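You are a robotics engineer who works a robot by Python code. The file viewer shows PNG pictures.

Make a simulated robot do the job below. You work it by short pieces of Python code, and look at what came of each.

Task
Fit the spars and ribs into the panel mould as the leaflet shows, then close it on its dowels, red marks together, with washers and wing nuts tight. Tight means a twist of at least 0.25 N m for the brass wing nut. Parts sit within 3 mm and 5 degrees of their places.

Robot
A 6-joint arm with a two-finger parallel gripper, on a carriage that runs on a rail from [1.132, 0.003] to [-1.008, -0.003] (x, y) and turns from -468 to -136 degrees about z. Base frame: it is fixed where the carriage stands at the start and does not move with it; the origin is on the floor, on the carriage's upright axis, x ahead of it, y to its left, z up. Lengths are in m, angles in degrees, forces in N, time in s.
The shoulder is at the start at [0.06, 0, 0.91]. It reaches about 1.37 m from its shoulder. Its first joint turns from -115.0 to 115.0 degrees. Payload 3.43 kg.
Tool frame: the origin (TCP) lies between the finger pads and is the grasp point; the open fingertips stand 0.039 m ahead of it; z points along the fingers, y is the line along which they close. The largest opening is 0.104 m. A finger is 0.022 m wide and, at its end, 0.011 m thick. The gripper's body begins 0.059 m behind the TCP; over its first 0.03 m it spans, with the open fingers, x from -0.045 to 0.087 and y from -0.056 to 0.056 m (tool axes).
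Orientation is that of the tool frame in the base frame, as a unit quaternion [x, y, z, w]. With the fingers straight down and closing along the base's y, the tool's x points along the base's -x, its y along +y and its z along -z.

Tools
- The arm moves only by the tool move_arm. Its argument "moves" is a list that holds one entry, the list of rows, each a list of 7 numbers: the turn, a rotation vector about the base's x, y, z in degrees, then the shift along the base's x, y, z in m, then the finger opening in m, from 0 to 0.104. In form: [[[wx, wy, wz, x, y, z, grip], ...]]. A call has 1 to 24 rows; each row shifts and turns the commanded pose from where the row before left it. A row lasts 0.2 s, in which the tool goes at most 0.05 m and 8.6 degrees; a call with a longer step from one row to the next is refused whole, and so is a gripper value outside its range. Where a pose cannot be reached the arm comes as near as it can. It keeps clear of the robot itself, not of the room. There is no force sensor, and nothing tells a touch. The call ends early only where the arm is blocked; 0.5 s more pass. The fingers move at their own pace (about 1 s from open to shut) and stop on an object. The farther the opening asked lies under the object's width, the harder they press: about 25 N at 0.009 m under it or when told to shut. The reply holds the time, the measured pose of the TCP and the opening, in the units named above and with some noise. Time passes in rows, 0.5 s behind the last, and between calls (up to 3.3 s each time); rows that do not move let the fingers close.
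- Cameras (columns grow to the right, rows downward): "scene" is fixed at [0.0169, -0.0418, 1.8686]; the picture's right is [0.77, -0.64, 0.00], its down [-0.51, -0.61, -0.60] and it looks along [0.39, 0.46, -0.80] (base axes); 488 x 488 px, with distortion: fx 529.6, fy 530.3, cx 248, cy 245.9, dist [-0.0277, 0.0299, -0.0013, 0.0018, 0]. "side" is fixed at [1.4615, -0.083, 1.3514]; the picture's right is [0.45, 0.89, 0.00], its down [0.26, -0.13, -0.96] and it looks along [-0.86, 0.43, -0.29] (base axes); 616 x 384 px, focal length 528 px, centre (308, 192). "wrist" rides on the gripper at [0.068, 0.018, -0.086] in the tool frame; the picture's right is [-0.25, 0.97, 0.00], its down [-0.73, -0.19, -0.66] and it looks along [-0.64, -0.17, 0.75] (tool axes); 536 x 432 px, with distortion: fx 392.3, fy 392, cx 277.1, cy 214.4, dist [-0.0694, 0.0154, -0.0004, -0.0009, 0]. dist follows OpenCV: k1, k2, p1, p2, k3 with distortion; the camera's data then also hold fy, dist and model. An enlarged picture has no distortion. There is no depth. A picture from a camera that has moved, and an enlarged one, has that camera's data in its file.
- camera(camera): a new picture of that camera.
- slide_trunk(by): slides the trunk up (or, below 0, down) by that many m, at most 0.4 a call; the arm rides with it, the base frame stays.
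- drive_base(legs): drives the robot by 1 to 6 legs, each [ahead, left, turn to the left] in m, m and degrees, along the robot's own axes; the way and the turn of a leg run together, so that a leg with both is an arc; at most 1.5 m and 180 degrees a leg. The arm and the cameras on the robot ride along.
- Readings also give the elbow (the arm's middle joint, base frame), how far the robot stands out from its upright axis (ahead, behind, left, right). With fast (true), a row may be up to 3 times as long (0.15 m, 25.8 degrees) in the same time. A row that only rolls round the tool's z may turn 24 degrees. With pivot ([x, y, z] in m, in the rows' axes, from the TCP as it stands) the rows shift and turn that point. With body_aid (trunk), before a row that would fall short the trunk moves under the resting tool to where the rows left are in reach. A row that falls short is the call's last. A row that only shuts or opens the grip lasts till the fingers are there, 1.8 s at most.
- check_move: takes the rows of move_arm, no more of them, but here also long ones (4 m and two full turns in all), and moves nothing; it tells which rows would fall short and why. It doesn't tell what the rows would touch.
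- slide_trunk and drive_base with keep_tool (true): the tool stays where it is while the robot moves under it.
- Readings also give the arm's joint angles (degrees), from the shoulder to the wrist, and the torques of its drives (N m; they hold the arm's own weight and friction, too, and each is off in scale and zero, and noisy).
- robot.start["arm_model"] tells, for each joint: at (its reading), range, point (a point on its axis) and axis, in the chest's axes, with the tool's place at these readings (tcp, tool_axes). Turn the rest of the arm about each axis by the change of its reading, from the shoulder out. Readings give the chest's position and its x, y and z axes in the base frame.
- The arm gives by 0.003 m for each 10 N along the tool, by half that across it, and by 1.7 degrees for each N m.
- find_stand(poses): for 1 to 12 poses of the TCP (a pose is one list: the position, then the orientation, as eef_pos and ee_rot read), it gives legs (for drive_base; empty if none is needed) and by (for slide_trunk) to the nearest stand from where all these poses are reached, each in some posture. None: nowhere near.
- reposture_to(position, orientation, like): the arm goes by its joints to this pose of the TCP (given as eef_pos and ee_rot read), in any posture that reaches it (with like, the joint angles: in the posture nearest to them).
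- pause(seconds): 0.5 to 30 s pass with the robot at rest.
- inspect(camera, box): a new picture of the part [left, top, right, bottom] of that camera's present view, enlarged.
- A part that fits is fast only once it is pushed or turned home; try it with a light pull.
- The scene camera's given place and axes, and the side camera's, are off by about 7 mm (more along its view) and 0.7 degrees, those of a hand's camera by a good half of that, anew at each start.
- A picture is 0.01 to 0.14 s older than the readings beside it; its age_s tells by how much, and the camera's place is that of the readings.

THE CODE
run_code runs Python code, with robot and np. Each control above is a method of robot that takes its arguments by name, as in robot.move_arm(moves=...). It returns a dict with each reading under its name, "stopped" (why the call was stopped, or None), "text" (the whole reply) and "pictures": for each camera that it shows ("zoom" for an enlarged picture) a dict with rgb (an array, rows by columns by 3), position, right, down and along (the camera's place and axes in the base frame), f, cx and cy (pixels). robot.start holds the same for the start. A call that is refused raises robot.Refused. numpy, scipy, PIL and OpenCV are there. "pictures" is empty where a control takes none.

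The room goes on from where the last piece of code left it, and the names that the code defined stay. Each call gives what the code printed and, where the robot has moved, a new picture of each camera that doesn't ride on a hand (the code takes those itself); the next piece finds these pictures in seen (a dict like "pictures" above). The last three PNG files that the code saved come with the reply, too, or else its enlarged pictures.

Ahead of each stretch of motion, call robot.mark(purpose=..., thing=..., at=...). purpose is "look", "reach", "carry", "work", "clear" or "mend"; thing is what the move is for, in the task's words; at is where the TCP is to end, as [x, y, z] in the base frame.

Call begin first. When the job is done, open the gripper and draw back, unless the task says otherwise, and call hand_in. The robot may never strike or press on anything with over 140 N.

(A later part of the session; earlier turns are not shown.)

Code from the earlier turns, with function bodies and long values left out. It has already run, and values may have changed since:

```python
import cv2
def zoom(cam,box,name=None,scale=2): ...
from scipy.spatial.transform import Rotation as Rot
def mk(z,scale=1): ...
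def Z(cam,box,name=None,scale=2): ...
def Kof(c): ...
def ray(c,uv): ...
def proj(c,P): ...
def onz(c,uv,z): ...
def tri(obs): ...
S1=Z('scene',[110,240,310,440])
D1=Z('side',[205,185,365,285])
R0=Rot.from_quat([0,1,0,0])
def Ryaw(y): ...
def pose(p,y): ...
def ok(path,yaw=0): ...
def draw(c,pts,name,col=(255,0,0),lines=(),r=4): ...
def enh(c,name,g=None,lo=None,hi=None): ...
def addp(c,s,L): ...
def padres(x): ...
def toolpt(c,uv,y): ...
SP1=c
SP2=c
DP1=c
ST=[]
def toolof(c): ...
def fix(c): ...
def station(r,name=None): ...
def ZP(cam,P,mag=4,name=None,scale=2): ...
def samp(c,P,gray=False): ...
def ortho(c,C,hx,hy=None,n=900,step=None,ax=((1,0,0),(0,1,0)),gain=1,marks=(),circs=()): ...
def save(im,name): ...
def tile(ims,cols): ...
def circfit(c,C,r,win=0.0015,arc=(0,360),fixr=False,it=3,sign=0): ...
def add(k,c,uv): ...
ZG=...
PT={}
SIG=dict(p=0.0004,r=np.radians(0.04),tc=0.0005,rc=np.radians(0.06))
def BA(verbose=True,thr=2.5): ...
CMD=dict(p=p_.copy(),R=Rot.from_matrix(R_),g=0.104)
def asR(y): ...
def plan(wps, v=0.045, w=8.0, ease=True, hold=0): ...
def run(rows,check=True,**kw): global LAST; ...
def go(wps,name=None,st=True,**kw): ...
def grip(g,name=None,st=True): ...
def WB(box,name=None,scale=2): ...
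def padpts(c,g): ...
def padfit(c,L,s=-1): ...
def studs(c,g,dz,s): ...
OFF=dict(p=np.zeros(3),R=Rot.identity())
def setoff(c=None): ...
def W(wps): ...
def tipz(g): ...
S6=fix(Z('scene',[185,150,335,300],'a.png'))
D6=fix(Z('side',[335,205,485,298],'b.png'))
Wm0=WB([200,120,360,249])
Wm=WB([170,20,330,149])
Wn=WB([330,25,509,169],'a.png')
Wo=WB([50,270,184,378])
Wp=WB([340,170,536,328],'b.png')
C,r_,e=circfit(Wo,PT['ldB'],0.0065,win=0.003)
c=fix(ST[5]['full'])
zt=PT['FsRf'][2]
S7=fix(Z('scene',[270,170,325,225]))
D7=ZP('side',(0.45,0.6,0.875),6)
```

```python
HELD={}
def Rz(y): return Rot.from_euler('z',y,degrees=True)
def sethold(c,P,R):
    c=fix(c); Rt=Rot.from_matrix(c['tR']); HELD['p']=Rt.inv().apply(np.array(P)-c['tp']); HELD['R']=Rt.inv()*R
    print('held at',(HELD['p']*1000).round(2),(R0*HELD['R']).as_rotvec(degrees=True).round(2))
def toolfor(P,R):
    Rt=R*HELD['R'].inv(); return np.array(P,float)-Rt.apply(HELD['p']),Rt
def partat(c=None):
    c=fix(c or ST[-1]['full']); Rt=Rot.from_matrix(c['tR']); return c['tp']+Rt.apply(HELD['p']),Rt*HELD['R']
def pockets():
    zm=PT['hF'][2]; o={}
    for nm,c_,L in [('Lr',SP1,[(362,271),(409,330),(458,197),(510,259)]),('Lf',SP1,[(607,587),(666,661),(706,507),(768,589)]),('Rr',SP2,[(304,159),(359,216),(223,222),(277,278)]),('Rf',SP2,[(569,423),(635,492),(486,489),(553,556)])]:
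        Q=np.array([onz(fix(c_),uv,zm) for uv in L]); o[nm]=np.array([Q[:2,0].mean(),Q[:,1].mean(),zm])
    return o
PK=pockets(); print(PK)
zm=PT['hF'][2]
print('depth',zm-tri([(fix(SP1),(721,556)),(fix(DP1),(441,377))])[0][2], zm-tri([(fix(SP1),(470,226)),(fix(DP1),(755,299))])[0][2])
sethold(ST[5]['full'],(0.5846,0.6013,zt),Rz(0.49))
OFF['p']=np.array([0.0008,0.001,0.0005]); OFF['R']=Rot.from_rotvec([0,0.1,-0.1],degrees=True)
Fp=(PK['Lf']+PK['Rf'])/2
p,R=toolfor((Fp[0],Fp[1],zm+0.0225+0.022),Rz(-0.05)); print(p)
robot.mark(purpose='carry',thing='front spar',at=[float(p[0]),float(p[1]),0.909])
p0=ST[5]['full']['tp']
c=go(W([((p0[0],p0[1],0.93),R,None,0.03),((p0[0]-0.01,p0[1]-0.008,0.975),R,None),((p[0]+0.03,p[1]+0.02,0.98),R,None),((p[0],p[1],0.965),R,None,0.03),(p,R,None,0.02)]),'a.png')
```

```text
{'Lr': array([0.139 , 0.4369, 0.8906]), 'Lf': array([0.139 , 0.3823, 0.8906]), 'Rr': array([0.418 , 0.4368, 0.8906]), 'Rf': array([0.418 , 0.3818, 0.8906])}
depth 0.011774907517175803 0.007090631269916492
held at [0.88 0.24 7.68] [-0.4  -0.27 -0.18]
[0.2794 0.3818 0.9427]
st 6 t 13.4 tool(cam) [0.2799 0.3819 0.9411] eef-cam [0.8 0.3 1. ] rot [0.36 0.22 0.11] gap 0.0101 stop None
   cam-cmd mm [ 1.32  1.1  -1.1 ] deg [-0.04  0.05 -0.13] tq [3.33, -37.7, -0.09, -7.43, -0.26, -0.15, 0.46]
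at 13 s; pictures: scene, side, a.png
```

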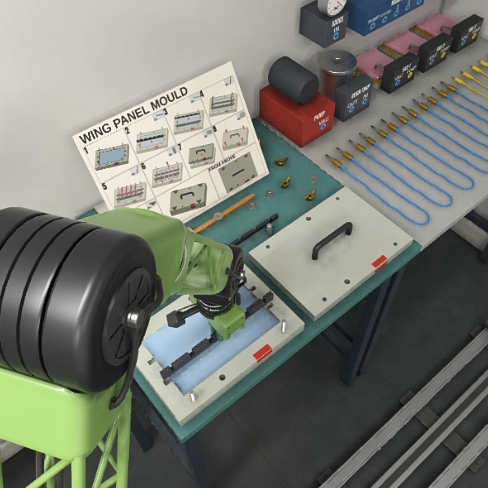

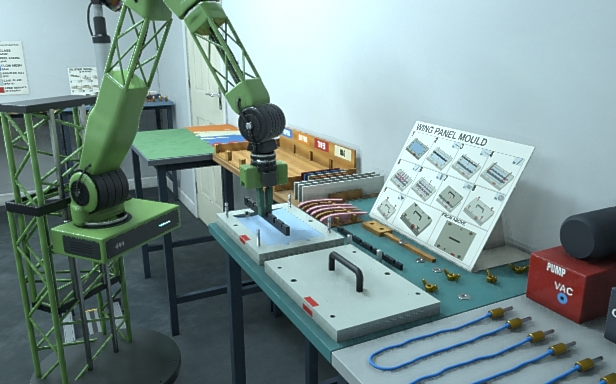

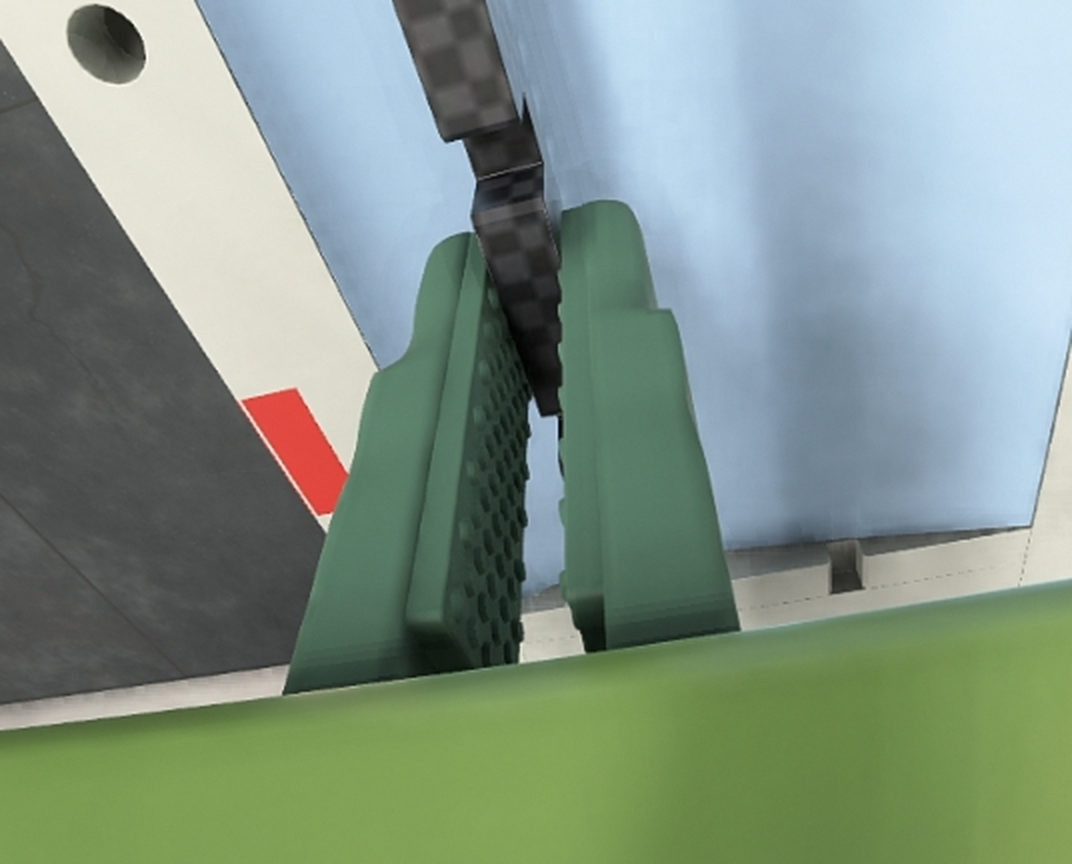

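```python
def boxlines(P,R,L,w,h):
    # P: centre of top face
    V=lambda a,b,c:np.array(P)+R.apply([a*L/2,b*w/2,-c*h])
    ls=[[V(-1,-1,c),V(1,-1,c),V(1,1,c),V(-1,1,c),V(-1,-1,c)] for c in(0,1)]+[[V(a,b,0),V(a,b,1)] for a in(-1,1) for b in(-1,1)]
    return ls
def over(c,pts=(),lines=(),col=(255,0,0),r=3,gain=1):
    fix(c); im=np.clip(c['im']*float(gain),0,255).astype(np.uint8)
    for P in pts:
        u=proj(c,P)
        if np.all(np.abs(u)<1e4): cv2.circle(im,(int(round(u[0]*16)),int(round(u[1]*16))),r*16,col,1,cv2.LINE_AA,4)
    for L in lines:
        u=proj(c,L)
        if np.all(np.abs(u)<1e5): cv2.polylines(im,[np.round(u*16).astype(np.int32)],False,col,1,cv2.LINE_AA,4)
    return im
def crop(c,P,h=150,k=2,**kw):
    # enlarged crop about P, with overlays
    fix(c); u=proj(c,P); l,t=int(u[0])-h,int(u[1])-h
    M=np.array([[k,0,-k*l+(k-1)/2],[0,k,-k*t+(k-1)/2]],float)
    c2=dict(c); c2['im']=cv2.warpAffine(c['im'],M,(2*h*k,2*h*k),flags=cv2.INTER_CUBIC); c2['f']=c['f']*k;c2['fy']=c['fy']*k;c2['cx']=c['cx']*k+M[0,2];c2['cy']=c['cy']*k+M[1,2]
    return c2
Wq=WB([10,0,144,108]); Wr=WB([90,170,224,278],'b.png'); Ws=WB([402,220,536,328],'c.png')
C,r_,e=circfit(Wq,PT['hF'],0.0063,win=0.003); print('hF',C,r_,e); add('hF',Wq,proj(Wq,C))
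P,R=partat(); print(P,R.as_rotvec(degrees=True))
L=boxlines(P,R,0.2775,0.010,0.0225)
ends=[P+R.apply([s*0.139,0,-0.012]) for s in(-1,1)]
E=[crop(ZP(cam,e,6),e,h=110) for cam in('scene','side') for e in ends]
save(tile([over(c,[v[0] for v in L[2:]]+[v[1] for v in L[2:]],gain=1.5) for c in E],2),'a.png')
```

```text
hF [0.234  0.3189 0.8906] 0.006405064906651547 0.04152889017209008
[0.279  0.3822 0.9335] [-0.0404 -0.0497 -0.0767]
at 13 s; pictures: b.png, c.png, a.png
```

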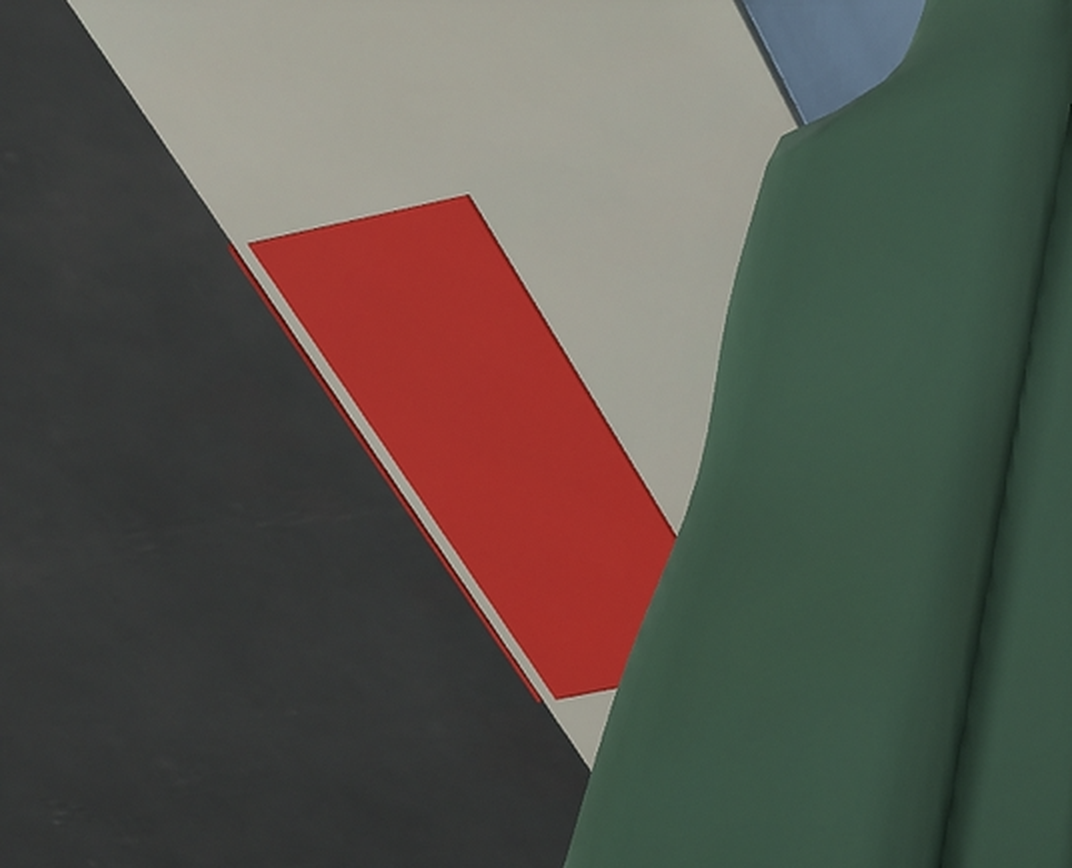

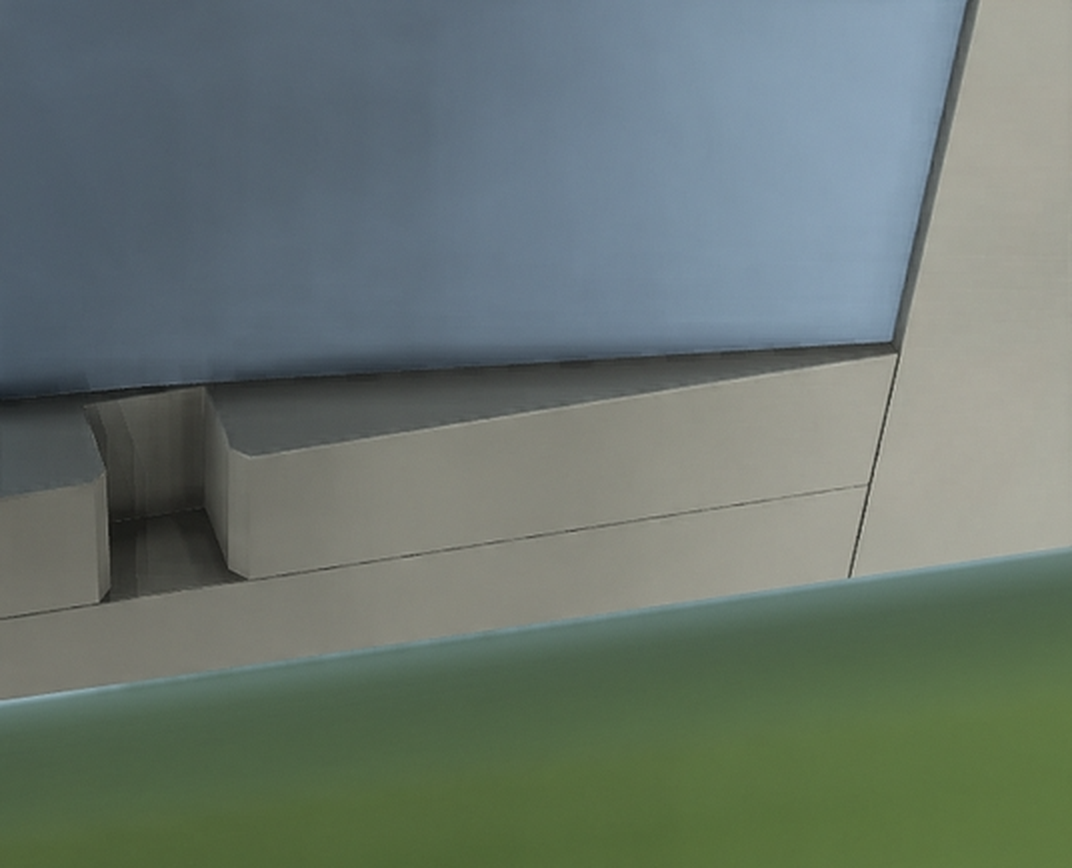

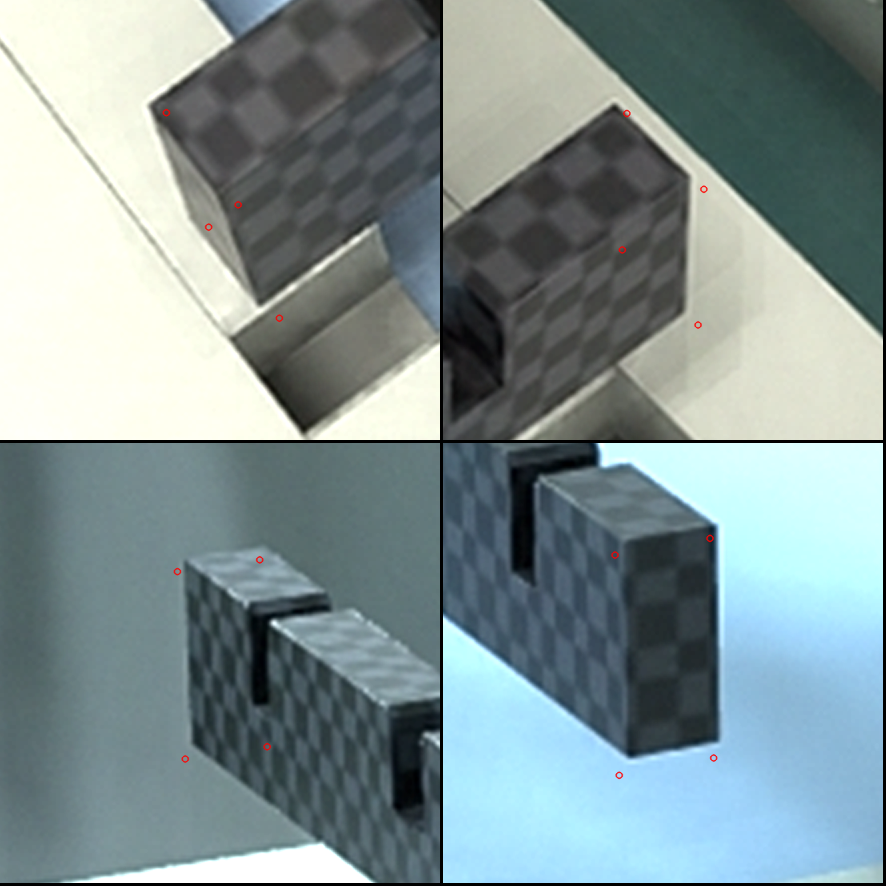

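```python
for k,L in {'cBR':[(Ws,(897,353)),(SP2,(15,16)),(D1,(919,387))],'rp1':[(Ws,(247,580)),(SP2,(304,159))],'rp2':[(Ws,(100,603)),(SP2,(359,216))],'rp3':[(Ws,(247,457)),(SP2,(223,222))],'rp4':[(Ws,(95,483)),(SP2,(277,278))],
 'rFL':[(Wr,(248,243)),(S1,(717,586)),(DP1,(265,707))],'rBL':[(Wr,(469,195)),(S1,(696,560)),(DP1,(359,690))],'rFR':[(Wr,(557,699)),(S1,(789,527)),(D1,(311,429))]}.items():
    for c_,uv in L: add(k,c_,uv)
ZG['mould']+=['cBR','rp1','rp2','rp3','rp4']; ZG['red']=['rFL','rBL','rFR']
BA()
PK=pockets(); print(PK)
for nm,a,b in [('Lf',(E[0],(219,194)),(E[2],(184,118))),('Lb',(E[0],(149,104)),(E[2],(265,104))),('Lfb',(E[0],(259,305)),(E[2],(191,302))),('Rf',(E[1],(247,177)),(E[3],(180,98))),('Rb',(E[1],(171,103)),(E[3],(275,82))),('Rfb',(E[1],(243,313)),(E[3],(185,315)))]:
    fix(a[0]);fix(b[0]); print(nm,tri([a,b]))
P,R=partat(); print(P,R.as_rotvec(degrees=True))
for k in('hF','sFL','sBR','w2'): print(k,PT[k])
```

```text
rms 0.64 mount [-0.029 -0.04  -0.026] [ 0.061  0.018 -0.086]
scene [0.42 0.8  0.11] [3.  2.2 0.2]
side [-0.12  0.56 -0.18] [-1.1 -6.3 -0.6]
 st 0 [ 0.062 -0.012  0.017] [-0.19  0.14  0.48]
 st 1 [ 0.021 -0.045  0.013] [ 0.13 -0.55 -1.77]
 st 2 [-0.004  0.021 -0.072] [-0.3   0.19  0.37]
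 st 5 [ 0.001 -0.027  0.102] [ 0.83 -0.42  0.23]
 st 6 [ 0.02  -0.012  0.01 ] [-0.5   0.71  0.69]
outl [('leafR', 'side', None, [-2.8, 1.1])]
{'Lr': array([0.1392, 0.4364, 0.8903]), 'Lf': array([0.1392, 0.3818, 0.8903]), 'Rr': array([0.4183, 0.4365, 0.8903]), 'Rf': array([0.4182, 0.3815, 0.8903])}
Lf (array([0.1397, 0.378 , 0.934 ]), array([0.0001, 0.0001]))
Lb (array([0.1397, 0.3877, 0.9342]), array([0., 0.]))
Lfb (array([0.1397, 0.378 , 0.9119]), array([0.0002, 0.0002]))
Rf (array([0.4174, 0.3778, 0.9344]), array([0., 0.]))
Rb (array([0.4175, 0.3877, 0.9343]), array([0., 0.]))
Rfb (array([0.4175, 0.3777, 0.9121]), array([0.0001, 0.0001]))
[0.2785 0.3829 0.9341] [-0.0201 -0.0618 -0.0665]
hF [0.2336 0.3191 0.8903]
sFL [0.1641 0.3191 0.931 ]
sBR [0.3939 0.5043 0.931 ]
w2 [0.5791 0.6399 0.8623]
at 13 s; pictures: none, as the robot has not moved
```

```python
def rel(d,w=(0,0,0),g=None,v=0.02,name=None,st=True,**kw):
    return go([(CMD['p']+np.array(d)/1000,Rot.from_rotvec(w,degrees=True)*CMD['R'],g,v)],name,st=st,**kw)
sethold(ST[6]['full'],(0.27856,0.3828,0.9342),Rz(-0.02))
c=rel((0.15,-1.15,-19.2),v=0.012)
ST[-1]['d']=ST[-2]['d'].copy()
P,R=partat(); print(P,R.as_rotvec(degrees=True))
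def sparview(P,R,w,h,name='a.png'):
    global E
    L=boxlines(P,R,0.2778,w,h)
    ends=[P+R.apply([s*0.139,0,-h*0.7]) for s in(-1,1)]
    E=[crop(ZP(cam,e,6),e,h=110) for cam in('scene','side') for e in ends]
    save(tile([over(c,[v[0] for v in L[2:]]+[v[1] for v in L[2:]],gain=1.3) for c in E],2),name)
sparview(P,R,0.010,0.0222)
```

```text
held at [0.81 0.17 7.63] [-0.38 -0.21 -0.14]
st 7 t 14.1 tool(cam) [0.2794 0.3806 0.924 ] eef-cam [-0.2  1.  -0.2] rot [0.4  0.21 0.18] gap 0.0101 stop None
   cam-cmd mm [0.7  0.99 1.  ] deg [-0.    0.04 -0.06] tq [2.62, -38.01, 0.2, -8.4, -0.23, 0.03, 0.38]
[0.2781 0.3815 0.9171] [ 0.0371 -0.006   0.0489]
at 14 s; pictures: scene, side, a.png
```

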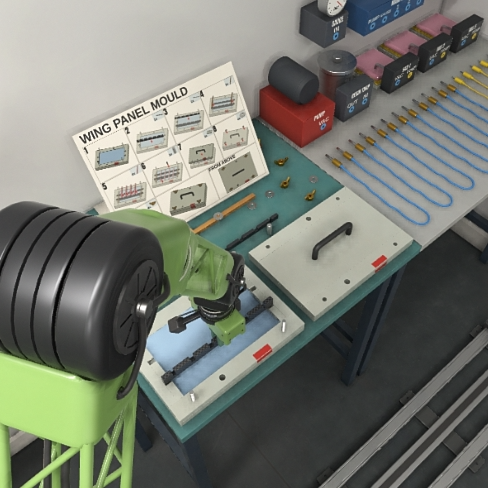

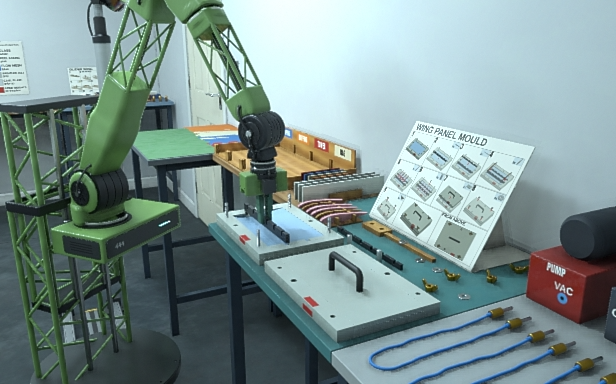

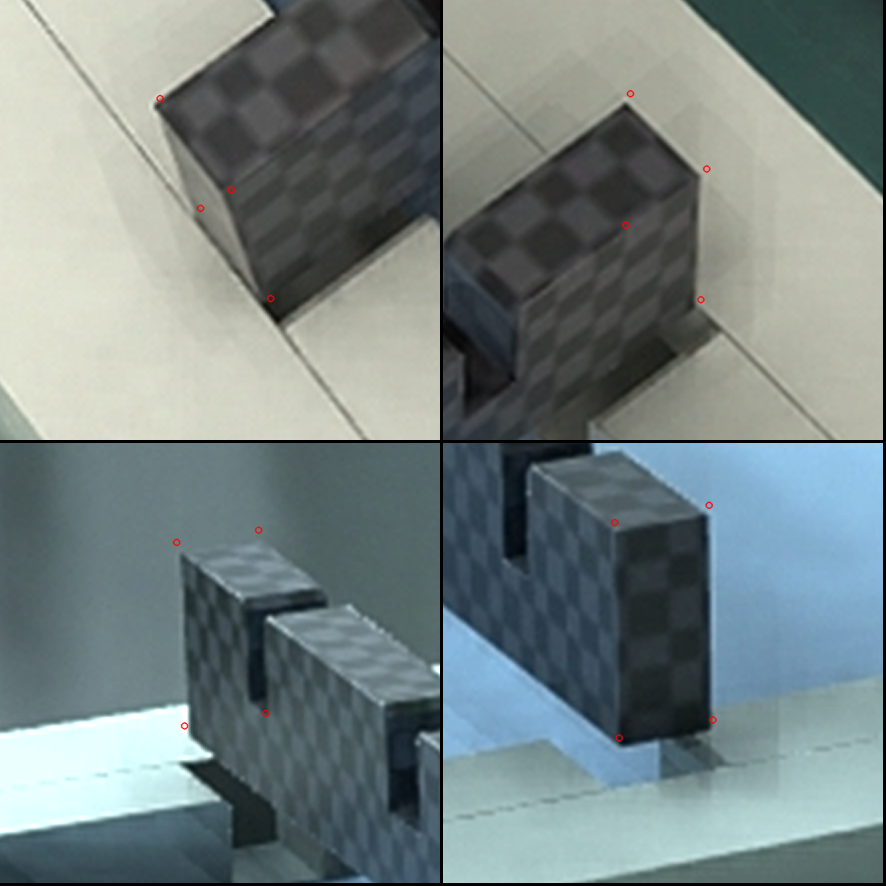

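```python
def ends4(Lf,Lb,Rf,Rb):
    o=[]
    for (a,b),i in zip((Lf,Lb,Rf,Rb),(0,0,1,1)):
        P,e=tri([(fix(E[i]),a),(fix(E[2+i]),b)]); o.append(P); print(P,(e[0]*1000).round(2))
    Lc=(o[0]+o[1])/2;Rc_=(o[2]+o[3])/2; d=Rc_-Lc
    print('centre',(Lc+Rc_)/2,'yaw',np.degrees(np.arctan2(d[1],d[0])).round(3),'dz',d[2].round(4),'len',np.linalg.norm(d).round(4)); return (Lc+Rc_)/2
Cn=ends4(((226,196),(181,111)),((154,105),(262,98)),((258,177),(173,88)),((182,102),(267,72)))
print('target',(PK['Lf']+PK['Rf'])/2)
```

```text
[0.1388 0.377  0.9154] 0.06
[0.1387 0.387  0.9155] 0.03
[0.4166 0.3769 0.916 ] 0.09
[0.4166 0.3869 0.9159] 0.06
centre [0.2777 0.3819 0.9157] yaw -0.019 dz 0.0005 len 0.2778
target [0.2787 0.3817 0.8903]
at 14 s; pictures: none, as the robot has not moved
```

```python
LOG=[]
c=rel((1.0,-0.2,-2.0))
sparview(Cn+np.array([1,-.2,-2])/1000,Rz(-0.02),0.010,0.0222)
```

```text
st 8 t 14.6 tool(cam) [0.2797 0.38   0.9204] eef-cam [-0.5 -1.   1.5] rot [0.43 0.15 0.12] gap 0.0101 stop None
   cam-cmd mm [-0.02  0.57 -0.64] deg [ 0.03 -0.02 -0.11] tq [3.77, -36.09, -2.8, -8.0, 0.28, -0.07, 0.16]
at 15 s; pictures: scene, side, a.png
```

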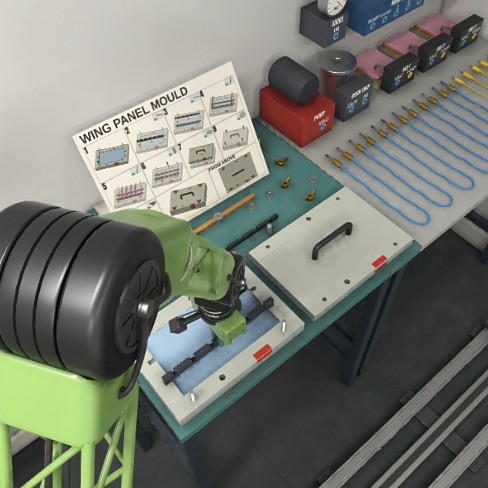

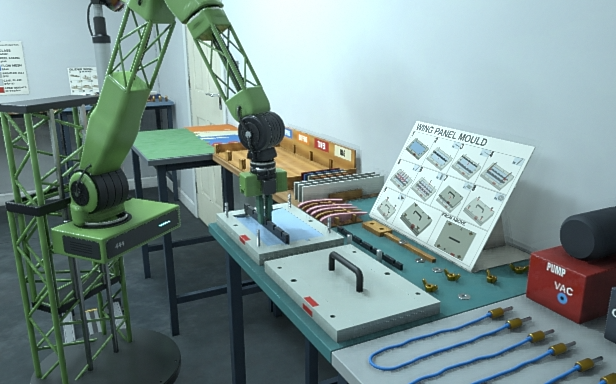

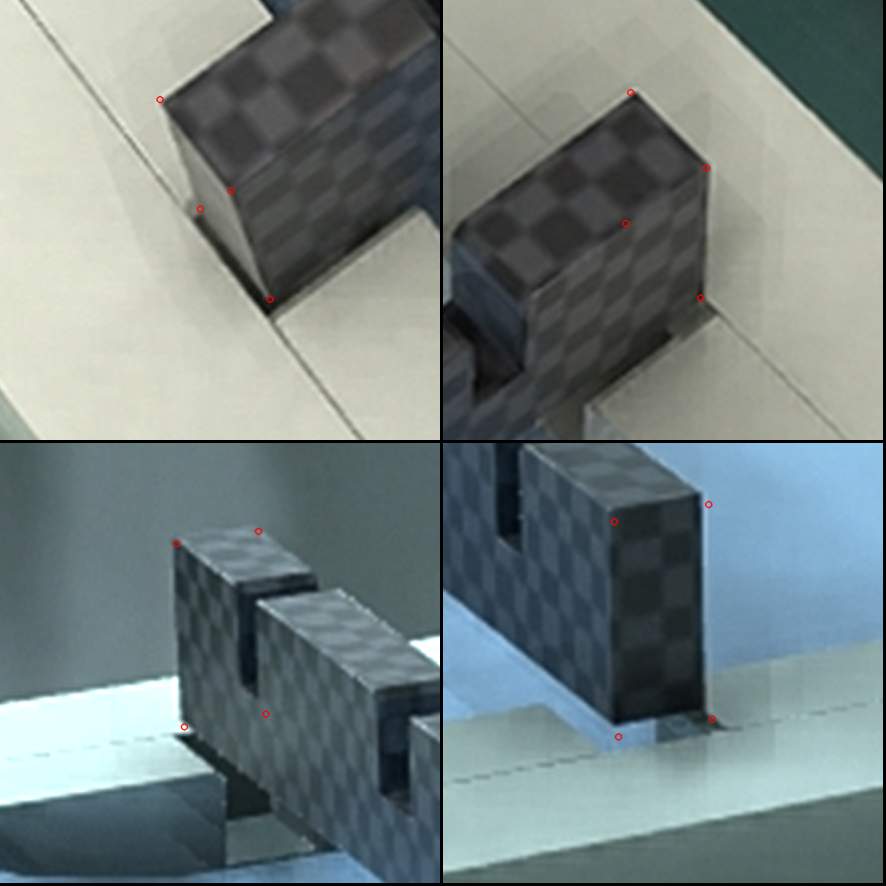

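```python
Cn=ends4(((233,193),(175,98)),((163,103),(253,84)),((266,168),(166,66)),((192,93),(257,49)))
print('target',(PK['Lf']+PK['Rf'])/2)
```

```text
[0.1398 0.3765 0.9139] 0.13
[0.1398 0.3862 0.9142] 0.04
[0.4173 0.3762 0.9149] 0.18
[0.4174 0.3859 0.9149] 0.08
centre [0.2786 0.3812 0.9145] yaw -0.066 dz 0.0008 len 0.2775
target [0.2787 0.3817 0.8903]
at 15 s; pictures: none, as the robot has not moved
```

```python
c=rel((0.15,0.3,-14.2),v=0.005)
sparview(np.array([0.2787,0.38165,zm-0.0118+0.0222]),Rz(-0.06),0.010,0.0104)
```

```text
st 9 t 15.7 tool(cam) [0.28   0.3797 0.9095] eef-cam [ 0.   0.2 -0.1] rot [0.36 0.19 0.17] gap 0.0101 stop None
   cam-cmd mm [0.09 0.02 2.64] deg [-0.04  0.02 -0.06] tq [1.54, -35.71, 0.17, -6.24, -0.3, -0.22, 0.39]
at 16 s; pictures: scene, side, a.png
```

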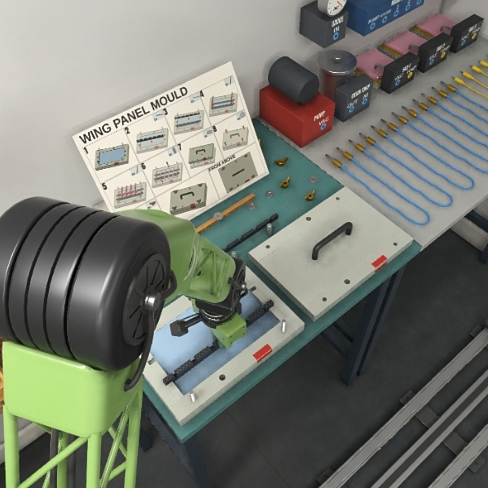

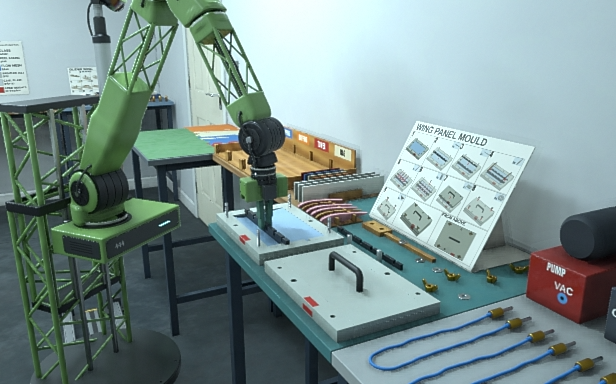

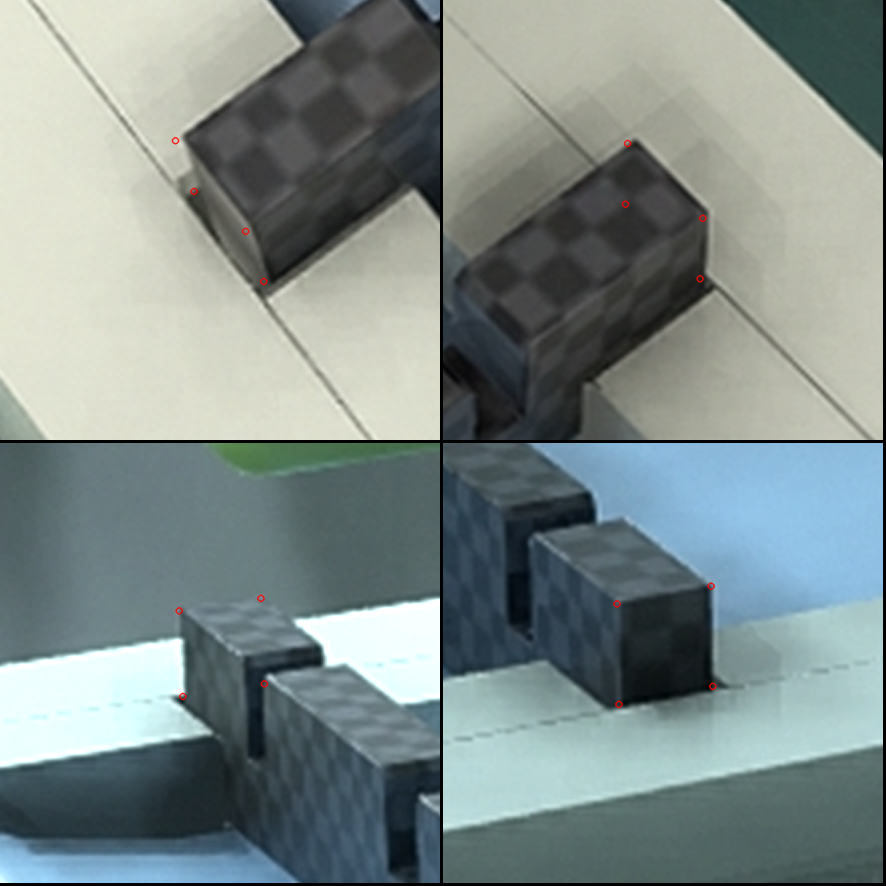

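```python
robot.mark(purpose='work',thing='front spar',at=[0.2795,0.381,0.909])
c=rel((0,0,-3.0),hold=1)
Ea=E; sparview(np.array([0.2792,0.38165,zm-0.0111+0.0222]),Rz(-0.06),0.010,0.0111,'a.png')
c=rel((0,0,7.0),v=0.004)
sparview(np.array([0.2792,0.38165,zm-0.0111+0.0222]),Rz(-0.06),0.010,0.0111,'b.png')
```

```text
st 10 t 16.2 tool(cam) [0.28   0.3797 0.9094] eef-cam [0.  0.2 0. ] rot [0.37 0.11 0.17] gap 0.0101 stop None
   cam-cmd mm [ 0.11 -0.06  5.53] deg [-0.03 -0.06 -0.06] tq [4.34, -30.13, 0.39, -3.51, 0.18, 0.25, -0.12]
st 11 t 17.1 tool(cam) [0.2807 0.3806 0.9121] eef-cam [-1.5  0.4 -0.9] rot [0.33 0.15 0.16] gap 0.0101 stop None
   cam-cmd mm [0.84 0.86 1.3 ] deg [-0.07 -0.02 -0.08] tq [2.42, -39.44, -1.04, -8.42, -0.02, 0.12, 0.41]
at 17 s; pictures: scene, side, a.png, b.png
```

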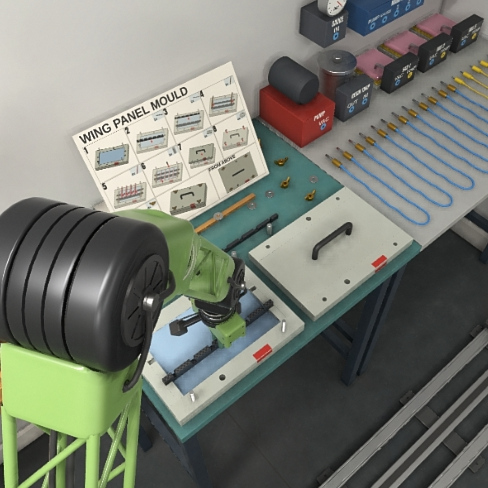

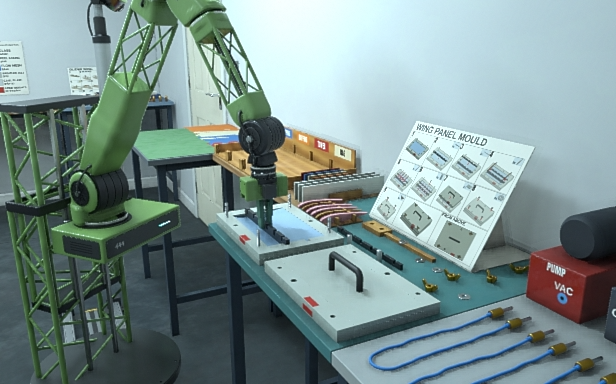

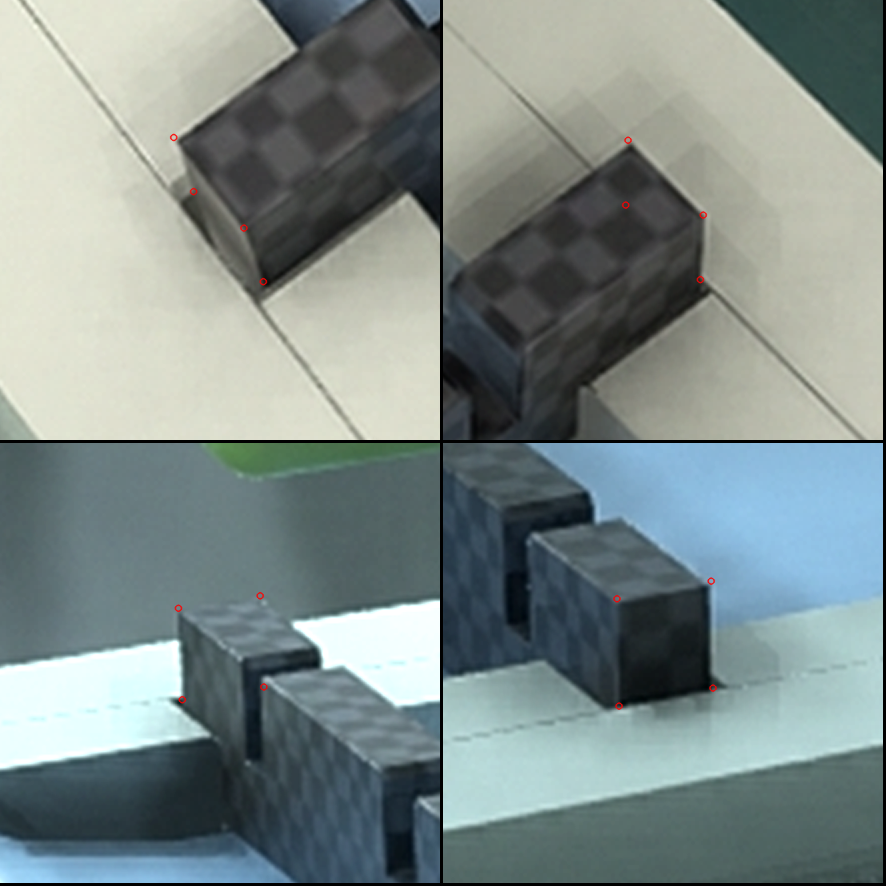

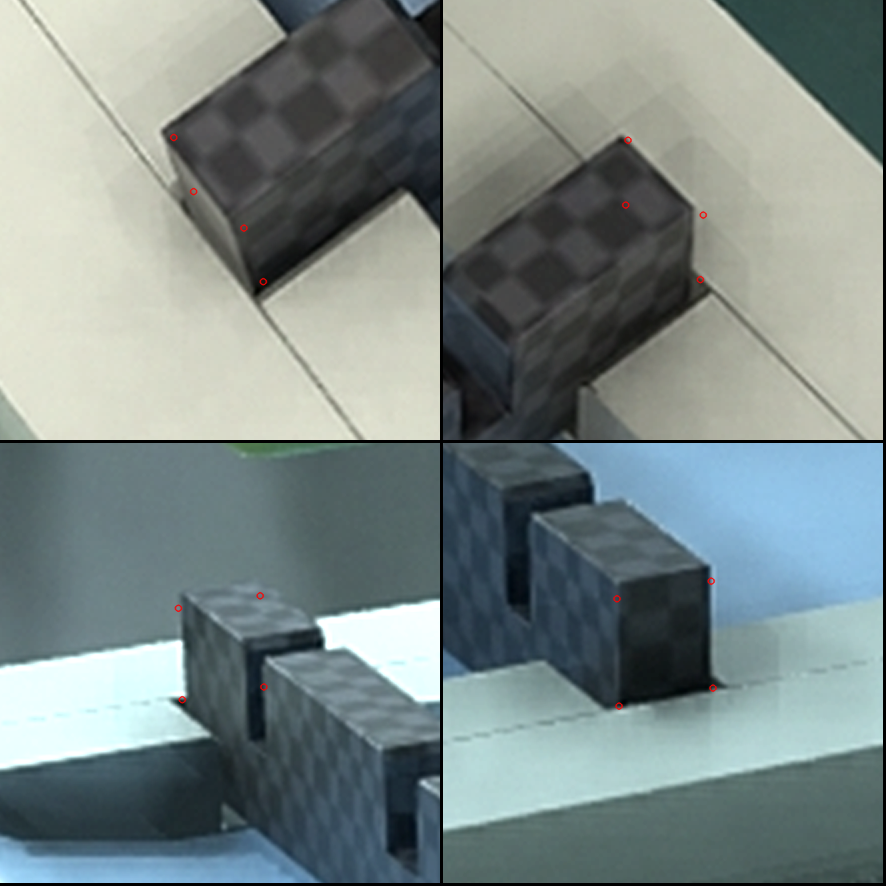

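```python
robot.mark(purpose='carry',thing='front spar',at=[0.2795,0.381,0.909])
c=rel((0.3,0,-3.6),st=False)
robot.mark(purpose='clear',thing='front spar',at=[0.2795,0.381,0.96])
grip(0.020,st=False)
OFF['p']=np.array([0.0005,0.0008,0.0008]); OFF['R']=Rot.from_rotvec([0,0,-0.1],degrees=True)
Rc_=(PT['RsLf']+PT['RsLb']+PT['RsRf']+PT['RsRb'])/4; d=(PT['RsRf']+PT['RsRb']-PT['RsLf']-PT['RsLb'])/2; Ry=np.degrees(np.arctan2(d[1],d[0])); print(Rc_,Ry,np.linalg.norm(d))
robot.mark(purpose='reach',thing='rear spar',at=[float(Rc_[0]),float(Rc_[1]),0.888])
c=go(W([((0.2795,0.381,0.94),0,None,0.03),((0.30,0.40,0.975),0,None),((Rc_[0]-0.015,Rc_[1]-0.015,0.975),Ry,None),((Rc_[0],Rc_[1],0.955),Ry,None,0.03),((Rc_[0],Rc_[1],0.925),Ry,None,0.025)]),'b.png')
sparview(np.array([0.2787,0.38165,zm-0.0114+0.0222]),Rz(-0.06),0.010,0.0108,'a.png')
```

```text
[0.4636 0.571  0.8741] -0.17821452683940137 0.2772949349832938
st 12 t 21.0 tool(cam) [0.4641 0.5707 0.9251] eef-cam [-2.3  0.4 -0.6] rot [ 0.01 -0.14  0.2 ] gap 0.0199 stop None
   cam-cmd mm [1.   0.52 0.86] deg [ 0.01 -0.14  0.27] tq [2.7, -54.67, -2.05, -11.37, -0.25, 0.16, 0.38]
at 21 s; pictures: scene, side, b.png, a.png
```

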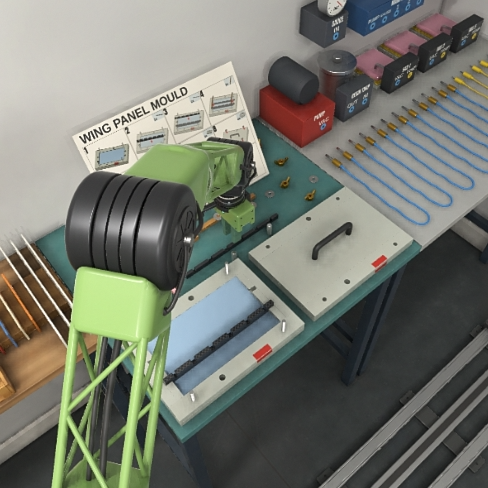

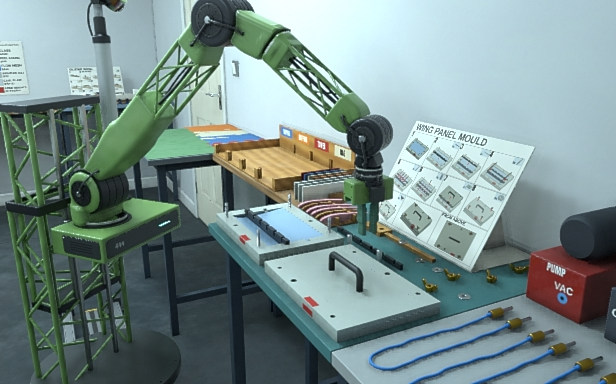

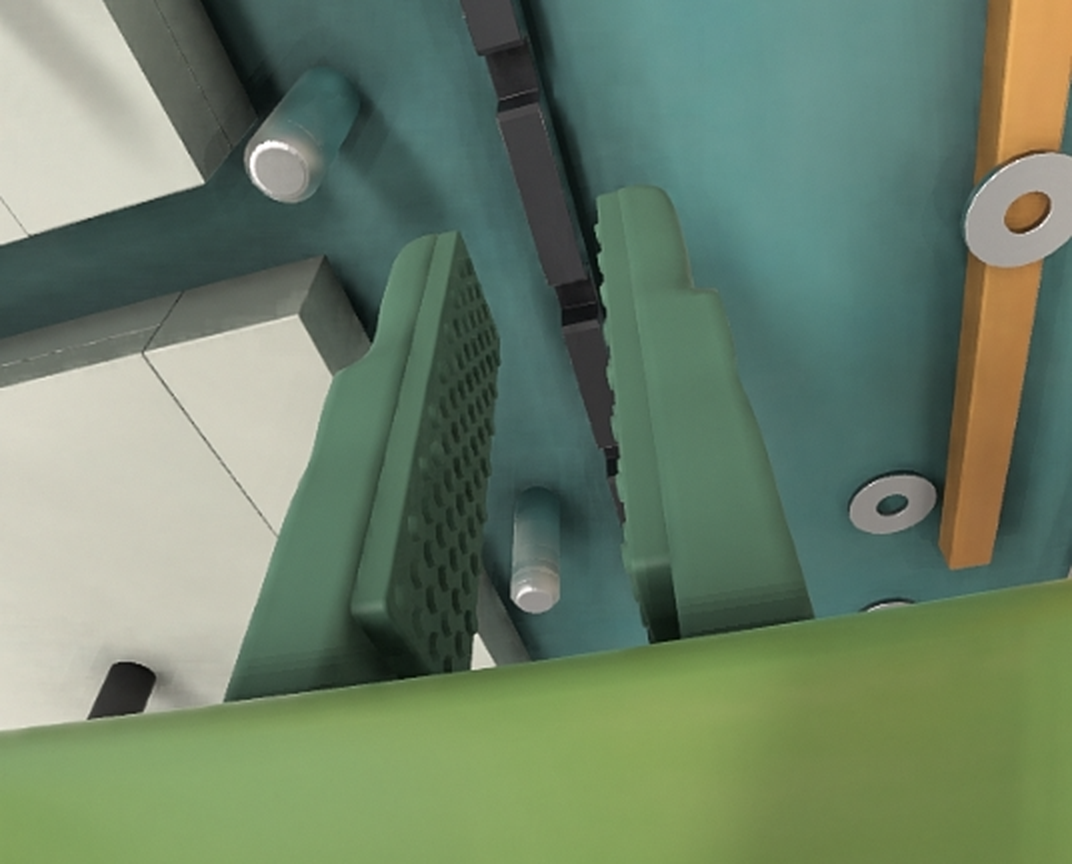

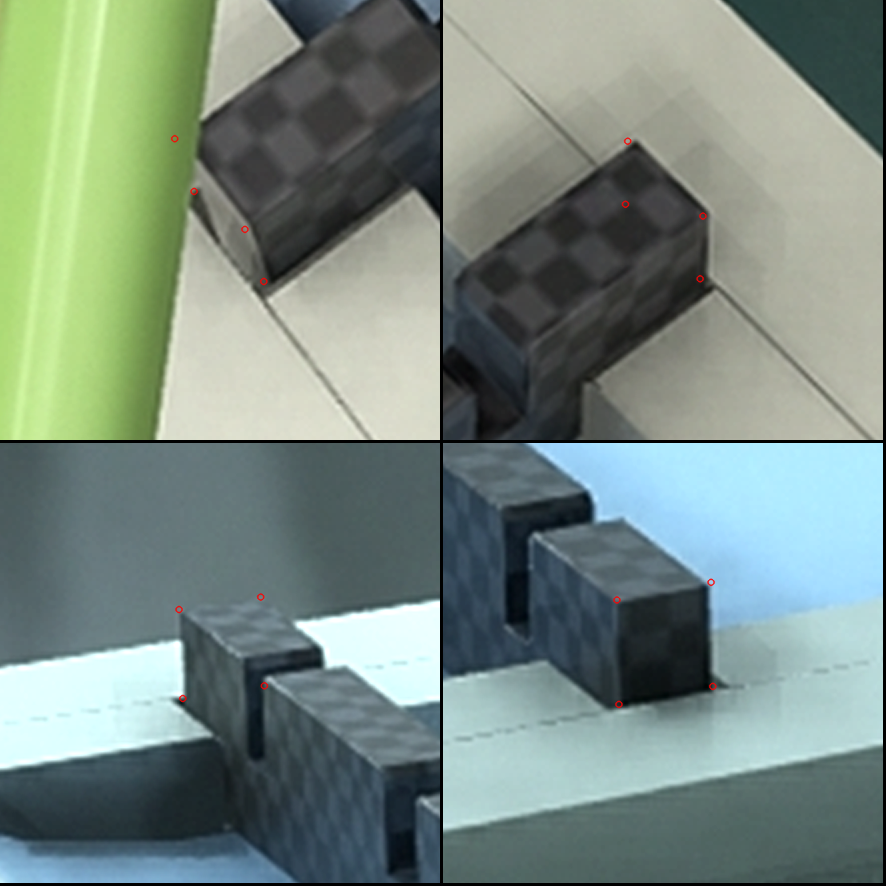

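```python
Wt=WB([60,20,239,164],'a.png'); Wu=WB([402,60,536,168]); Wv=WB([402,200,536,308]); Ww=WB([205,0,384,144]); Wx=WB([225,230,314,320],'b.png')
C,r_,e=circfit(Wu,PT['w1'],0.0045,win=0.002); C,r_,e=circfit(Wu,C,0.012,arc=(-90,60),win=0.001); print('w1',C,r_,e); add('w1',Wu,proj(Wu,C))
C,r_,e=circfit(Wv,PT['w2'],0.0045,win=0.003); C,r_,e=circfit(Wv,C,0.012,arc=(-90,90),win=0.001); print('w2',C,r_,e); add('w2',Wv,proj(Wv,C))
for k in('mBR','lBL','dw1'): print(k,proj(Wt,PT[k]))
print(proj(Wx,PT['dw2']))
```

```text
w1 [0.4907 0.6607 0.8723] 0.011988838221310565 0.01963443138480736
w2 [0.5822 0.6399 0.8623] 0.012016957802703468 0.01888561327318631
mBR [262.9682 403.5776]
lBL [549.6693 793.9032]
dw1 [492.0178 373.0945]
[519.6517 642.1759]
at 21 s; pictures: a.png, b.png
```

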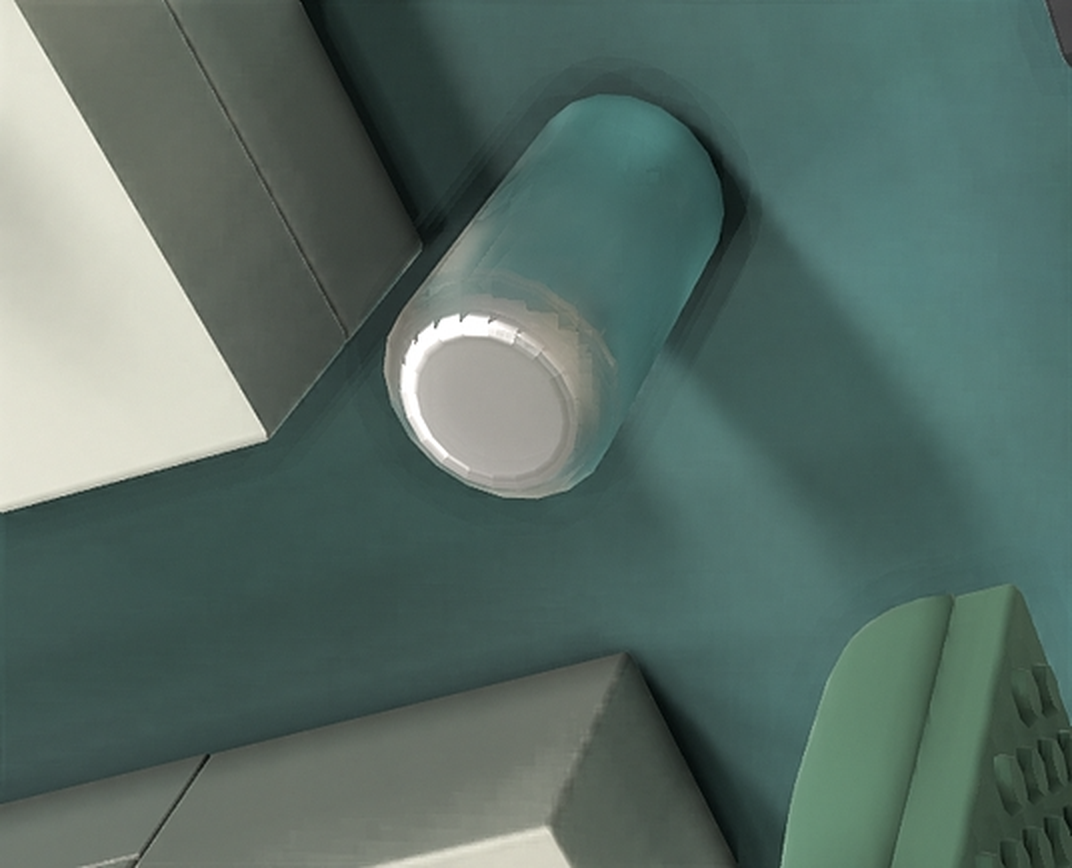

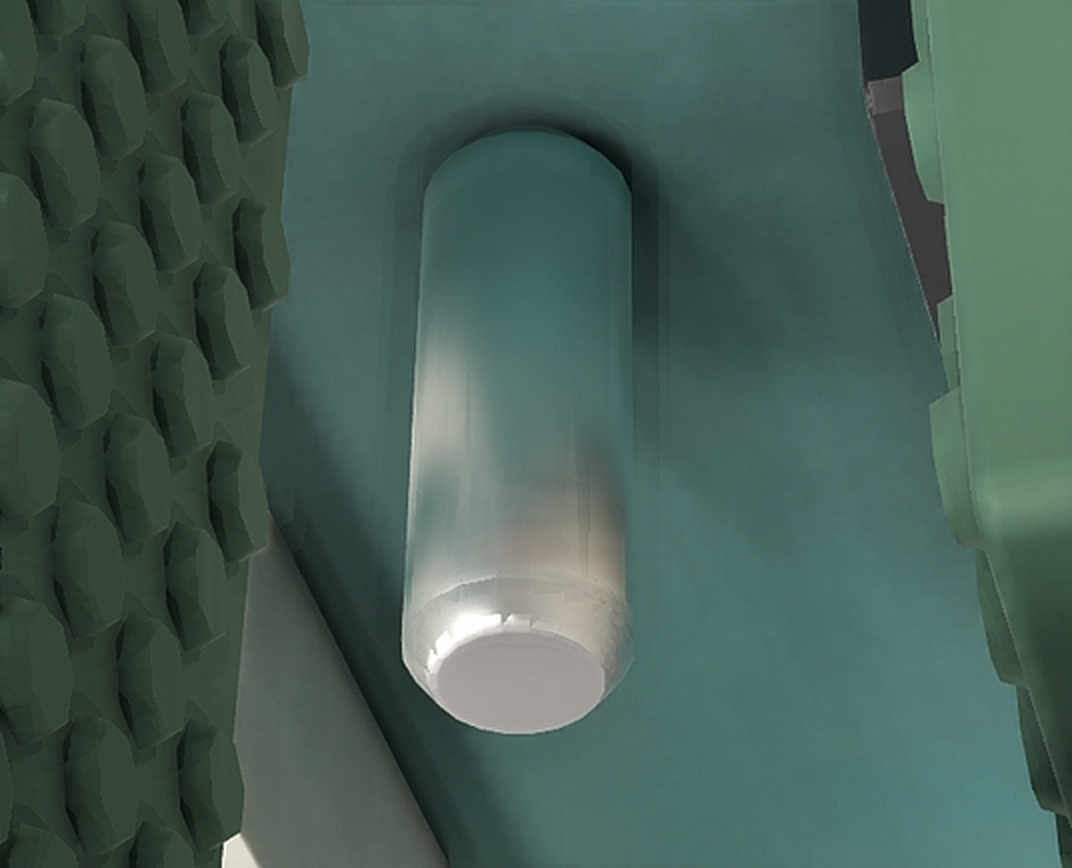

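```python
for k,c_,uv in [('mBR',Wt,(268,440)),('lBL',Wt,(550,826)),('dw1',Wt,(492,406)),('dw2',Wx,(521,683))]: add(k,c_,uv)
# use the mean of both pose readings as each station's prior
_toolof0=toolof
def toolof(c):
    p,R=_toolof0(c)
    if c.get('st') is not None and c['st']<len(ST): p=(p+np.array(ST[c['st']]['r']['eef_pos']))/2
    return p,R
SIG['p']=0.0007; SIG['r']=np.radians(0.06)
BA()
c=fix(ST[-1]['full']); print('tool',c['tp'],(Rot.from_matrix(c['tR'])*R0.inv()).as_rotvec(degrees=True))
Rc_=(PT['RsLf']+PT['RsLb']+PT['RsRf']+PT['RsRb'])/4; print(Rc_,PT['w2'],PT['hF'],PT['sBR']-PT['sFL'],PT['dw1'],PT['dw2'])
save(ortho(Ww,(0.462,0.571,Rc_[2]),0.036,0.012,n=1100,step=0.004,gain=1.5),'a.png')
```

```text
rms 0.64 mount [-0.031 -0.032 -0.048] [ 0.061  0.018 -0.086]
scene [0.4  0.8  0.13] [3.2 2.5 0.7]
side [-0.12  0.56 -0.15] [-0.4 -5.5 -0.6]
 st 0 [ 0.024 -0.004  0.003] [-0.12 -0.05  0.29]
 st 1 [-0.    -0.018  0.005] [ 0.16 -0.72 -0.72]
 st 2 [ 0.006 -0.004 -0.023] [-0.21 -0.1   0.3 ]
 st 5 [-0.011 -0.015  0.063] [ 0.74 -0.36  0.39]
 st 6 [ 0.012 -0.006  0.007] [-0.47  0.73  0.38]
 st 12 [ 0.007  0.027 -0.007] [-0.13  0.52 -0.64]
outl [('leafR', 'side', None, [-2.8, 1.1])]
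tool [0.4628 0.5714 0.9241] [ 0.0189 -0.1094  0.1881]
[0.4639 0.5713 0.8743] [0.5794 0.6402 0.8624] [0.234  0.3193 0.8904] [0.2298 0.1853 0.    ] [0.4382 0.5363 0.8954] [0.5532 0.5449 0.8954]
at 21 s; pictures: a.png
```

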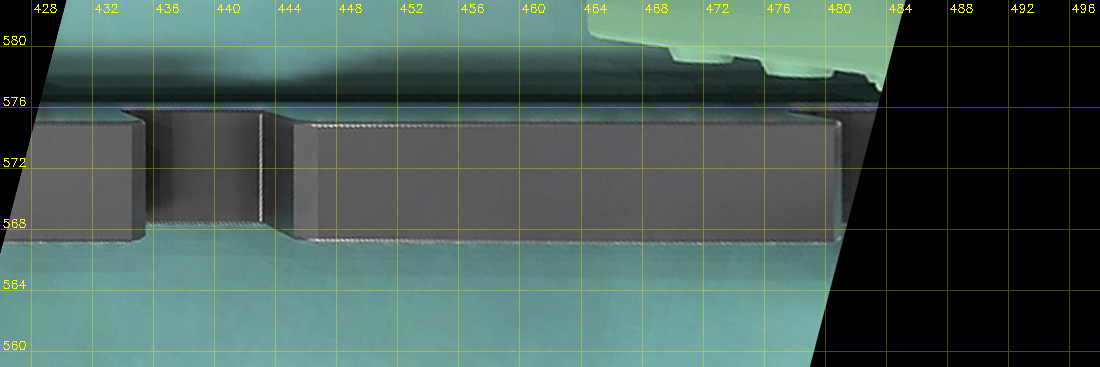

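```python
c=rel((0.9,-0.3,-36.3),(0,0.1,-0.37),v=0.018,name='a.png')
```

```text
st 13 t 22.2 tool(cam) [0.4644 0.571  0.8895] eef-cam [0.5 0.8 0.9] rot [ 0.06 -0.19 -0.39] gap 0.0199 stop None
   cam-cmd mm [0.46 1.03 1.55] deg [ 0.06 -0.29  0.06] tq [2.02, -56.36, -1.99, -10.77, 0.14, -0.04, 0.17]
at 22 s; pictures: scene, side, a.png
```

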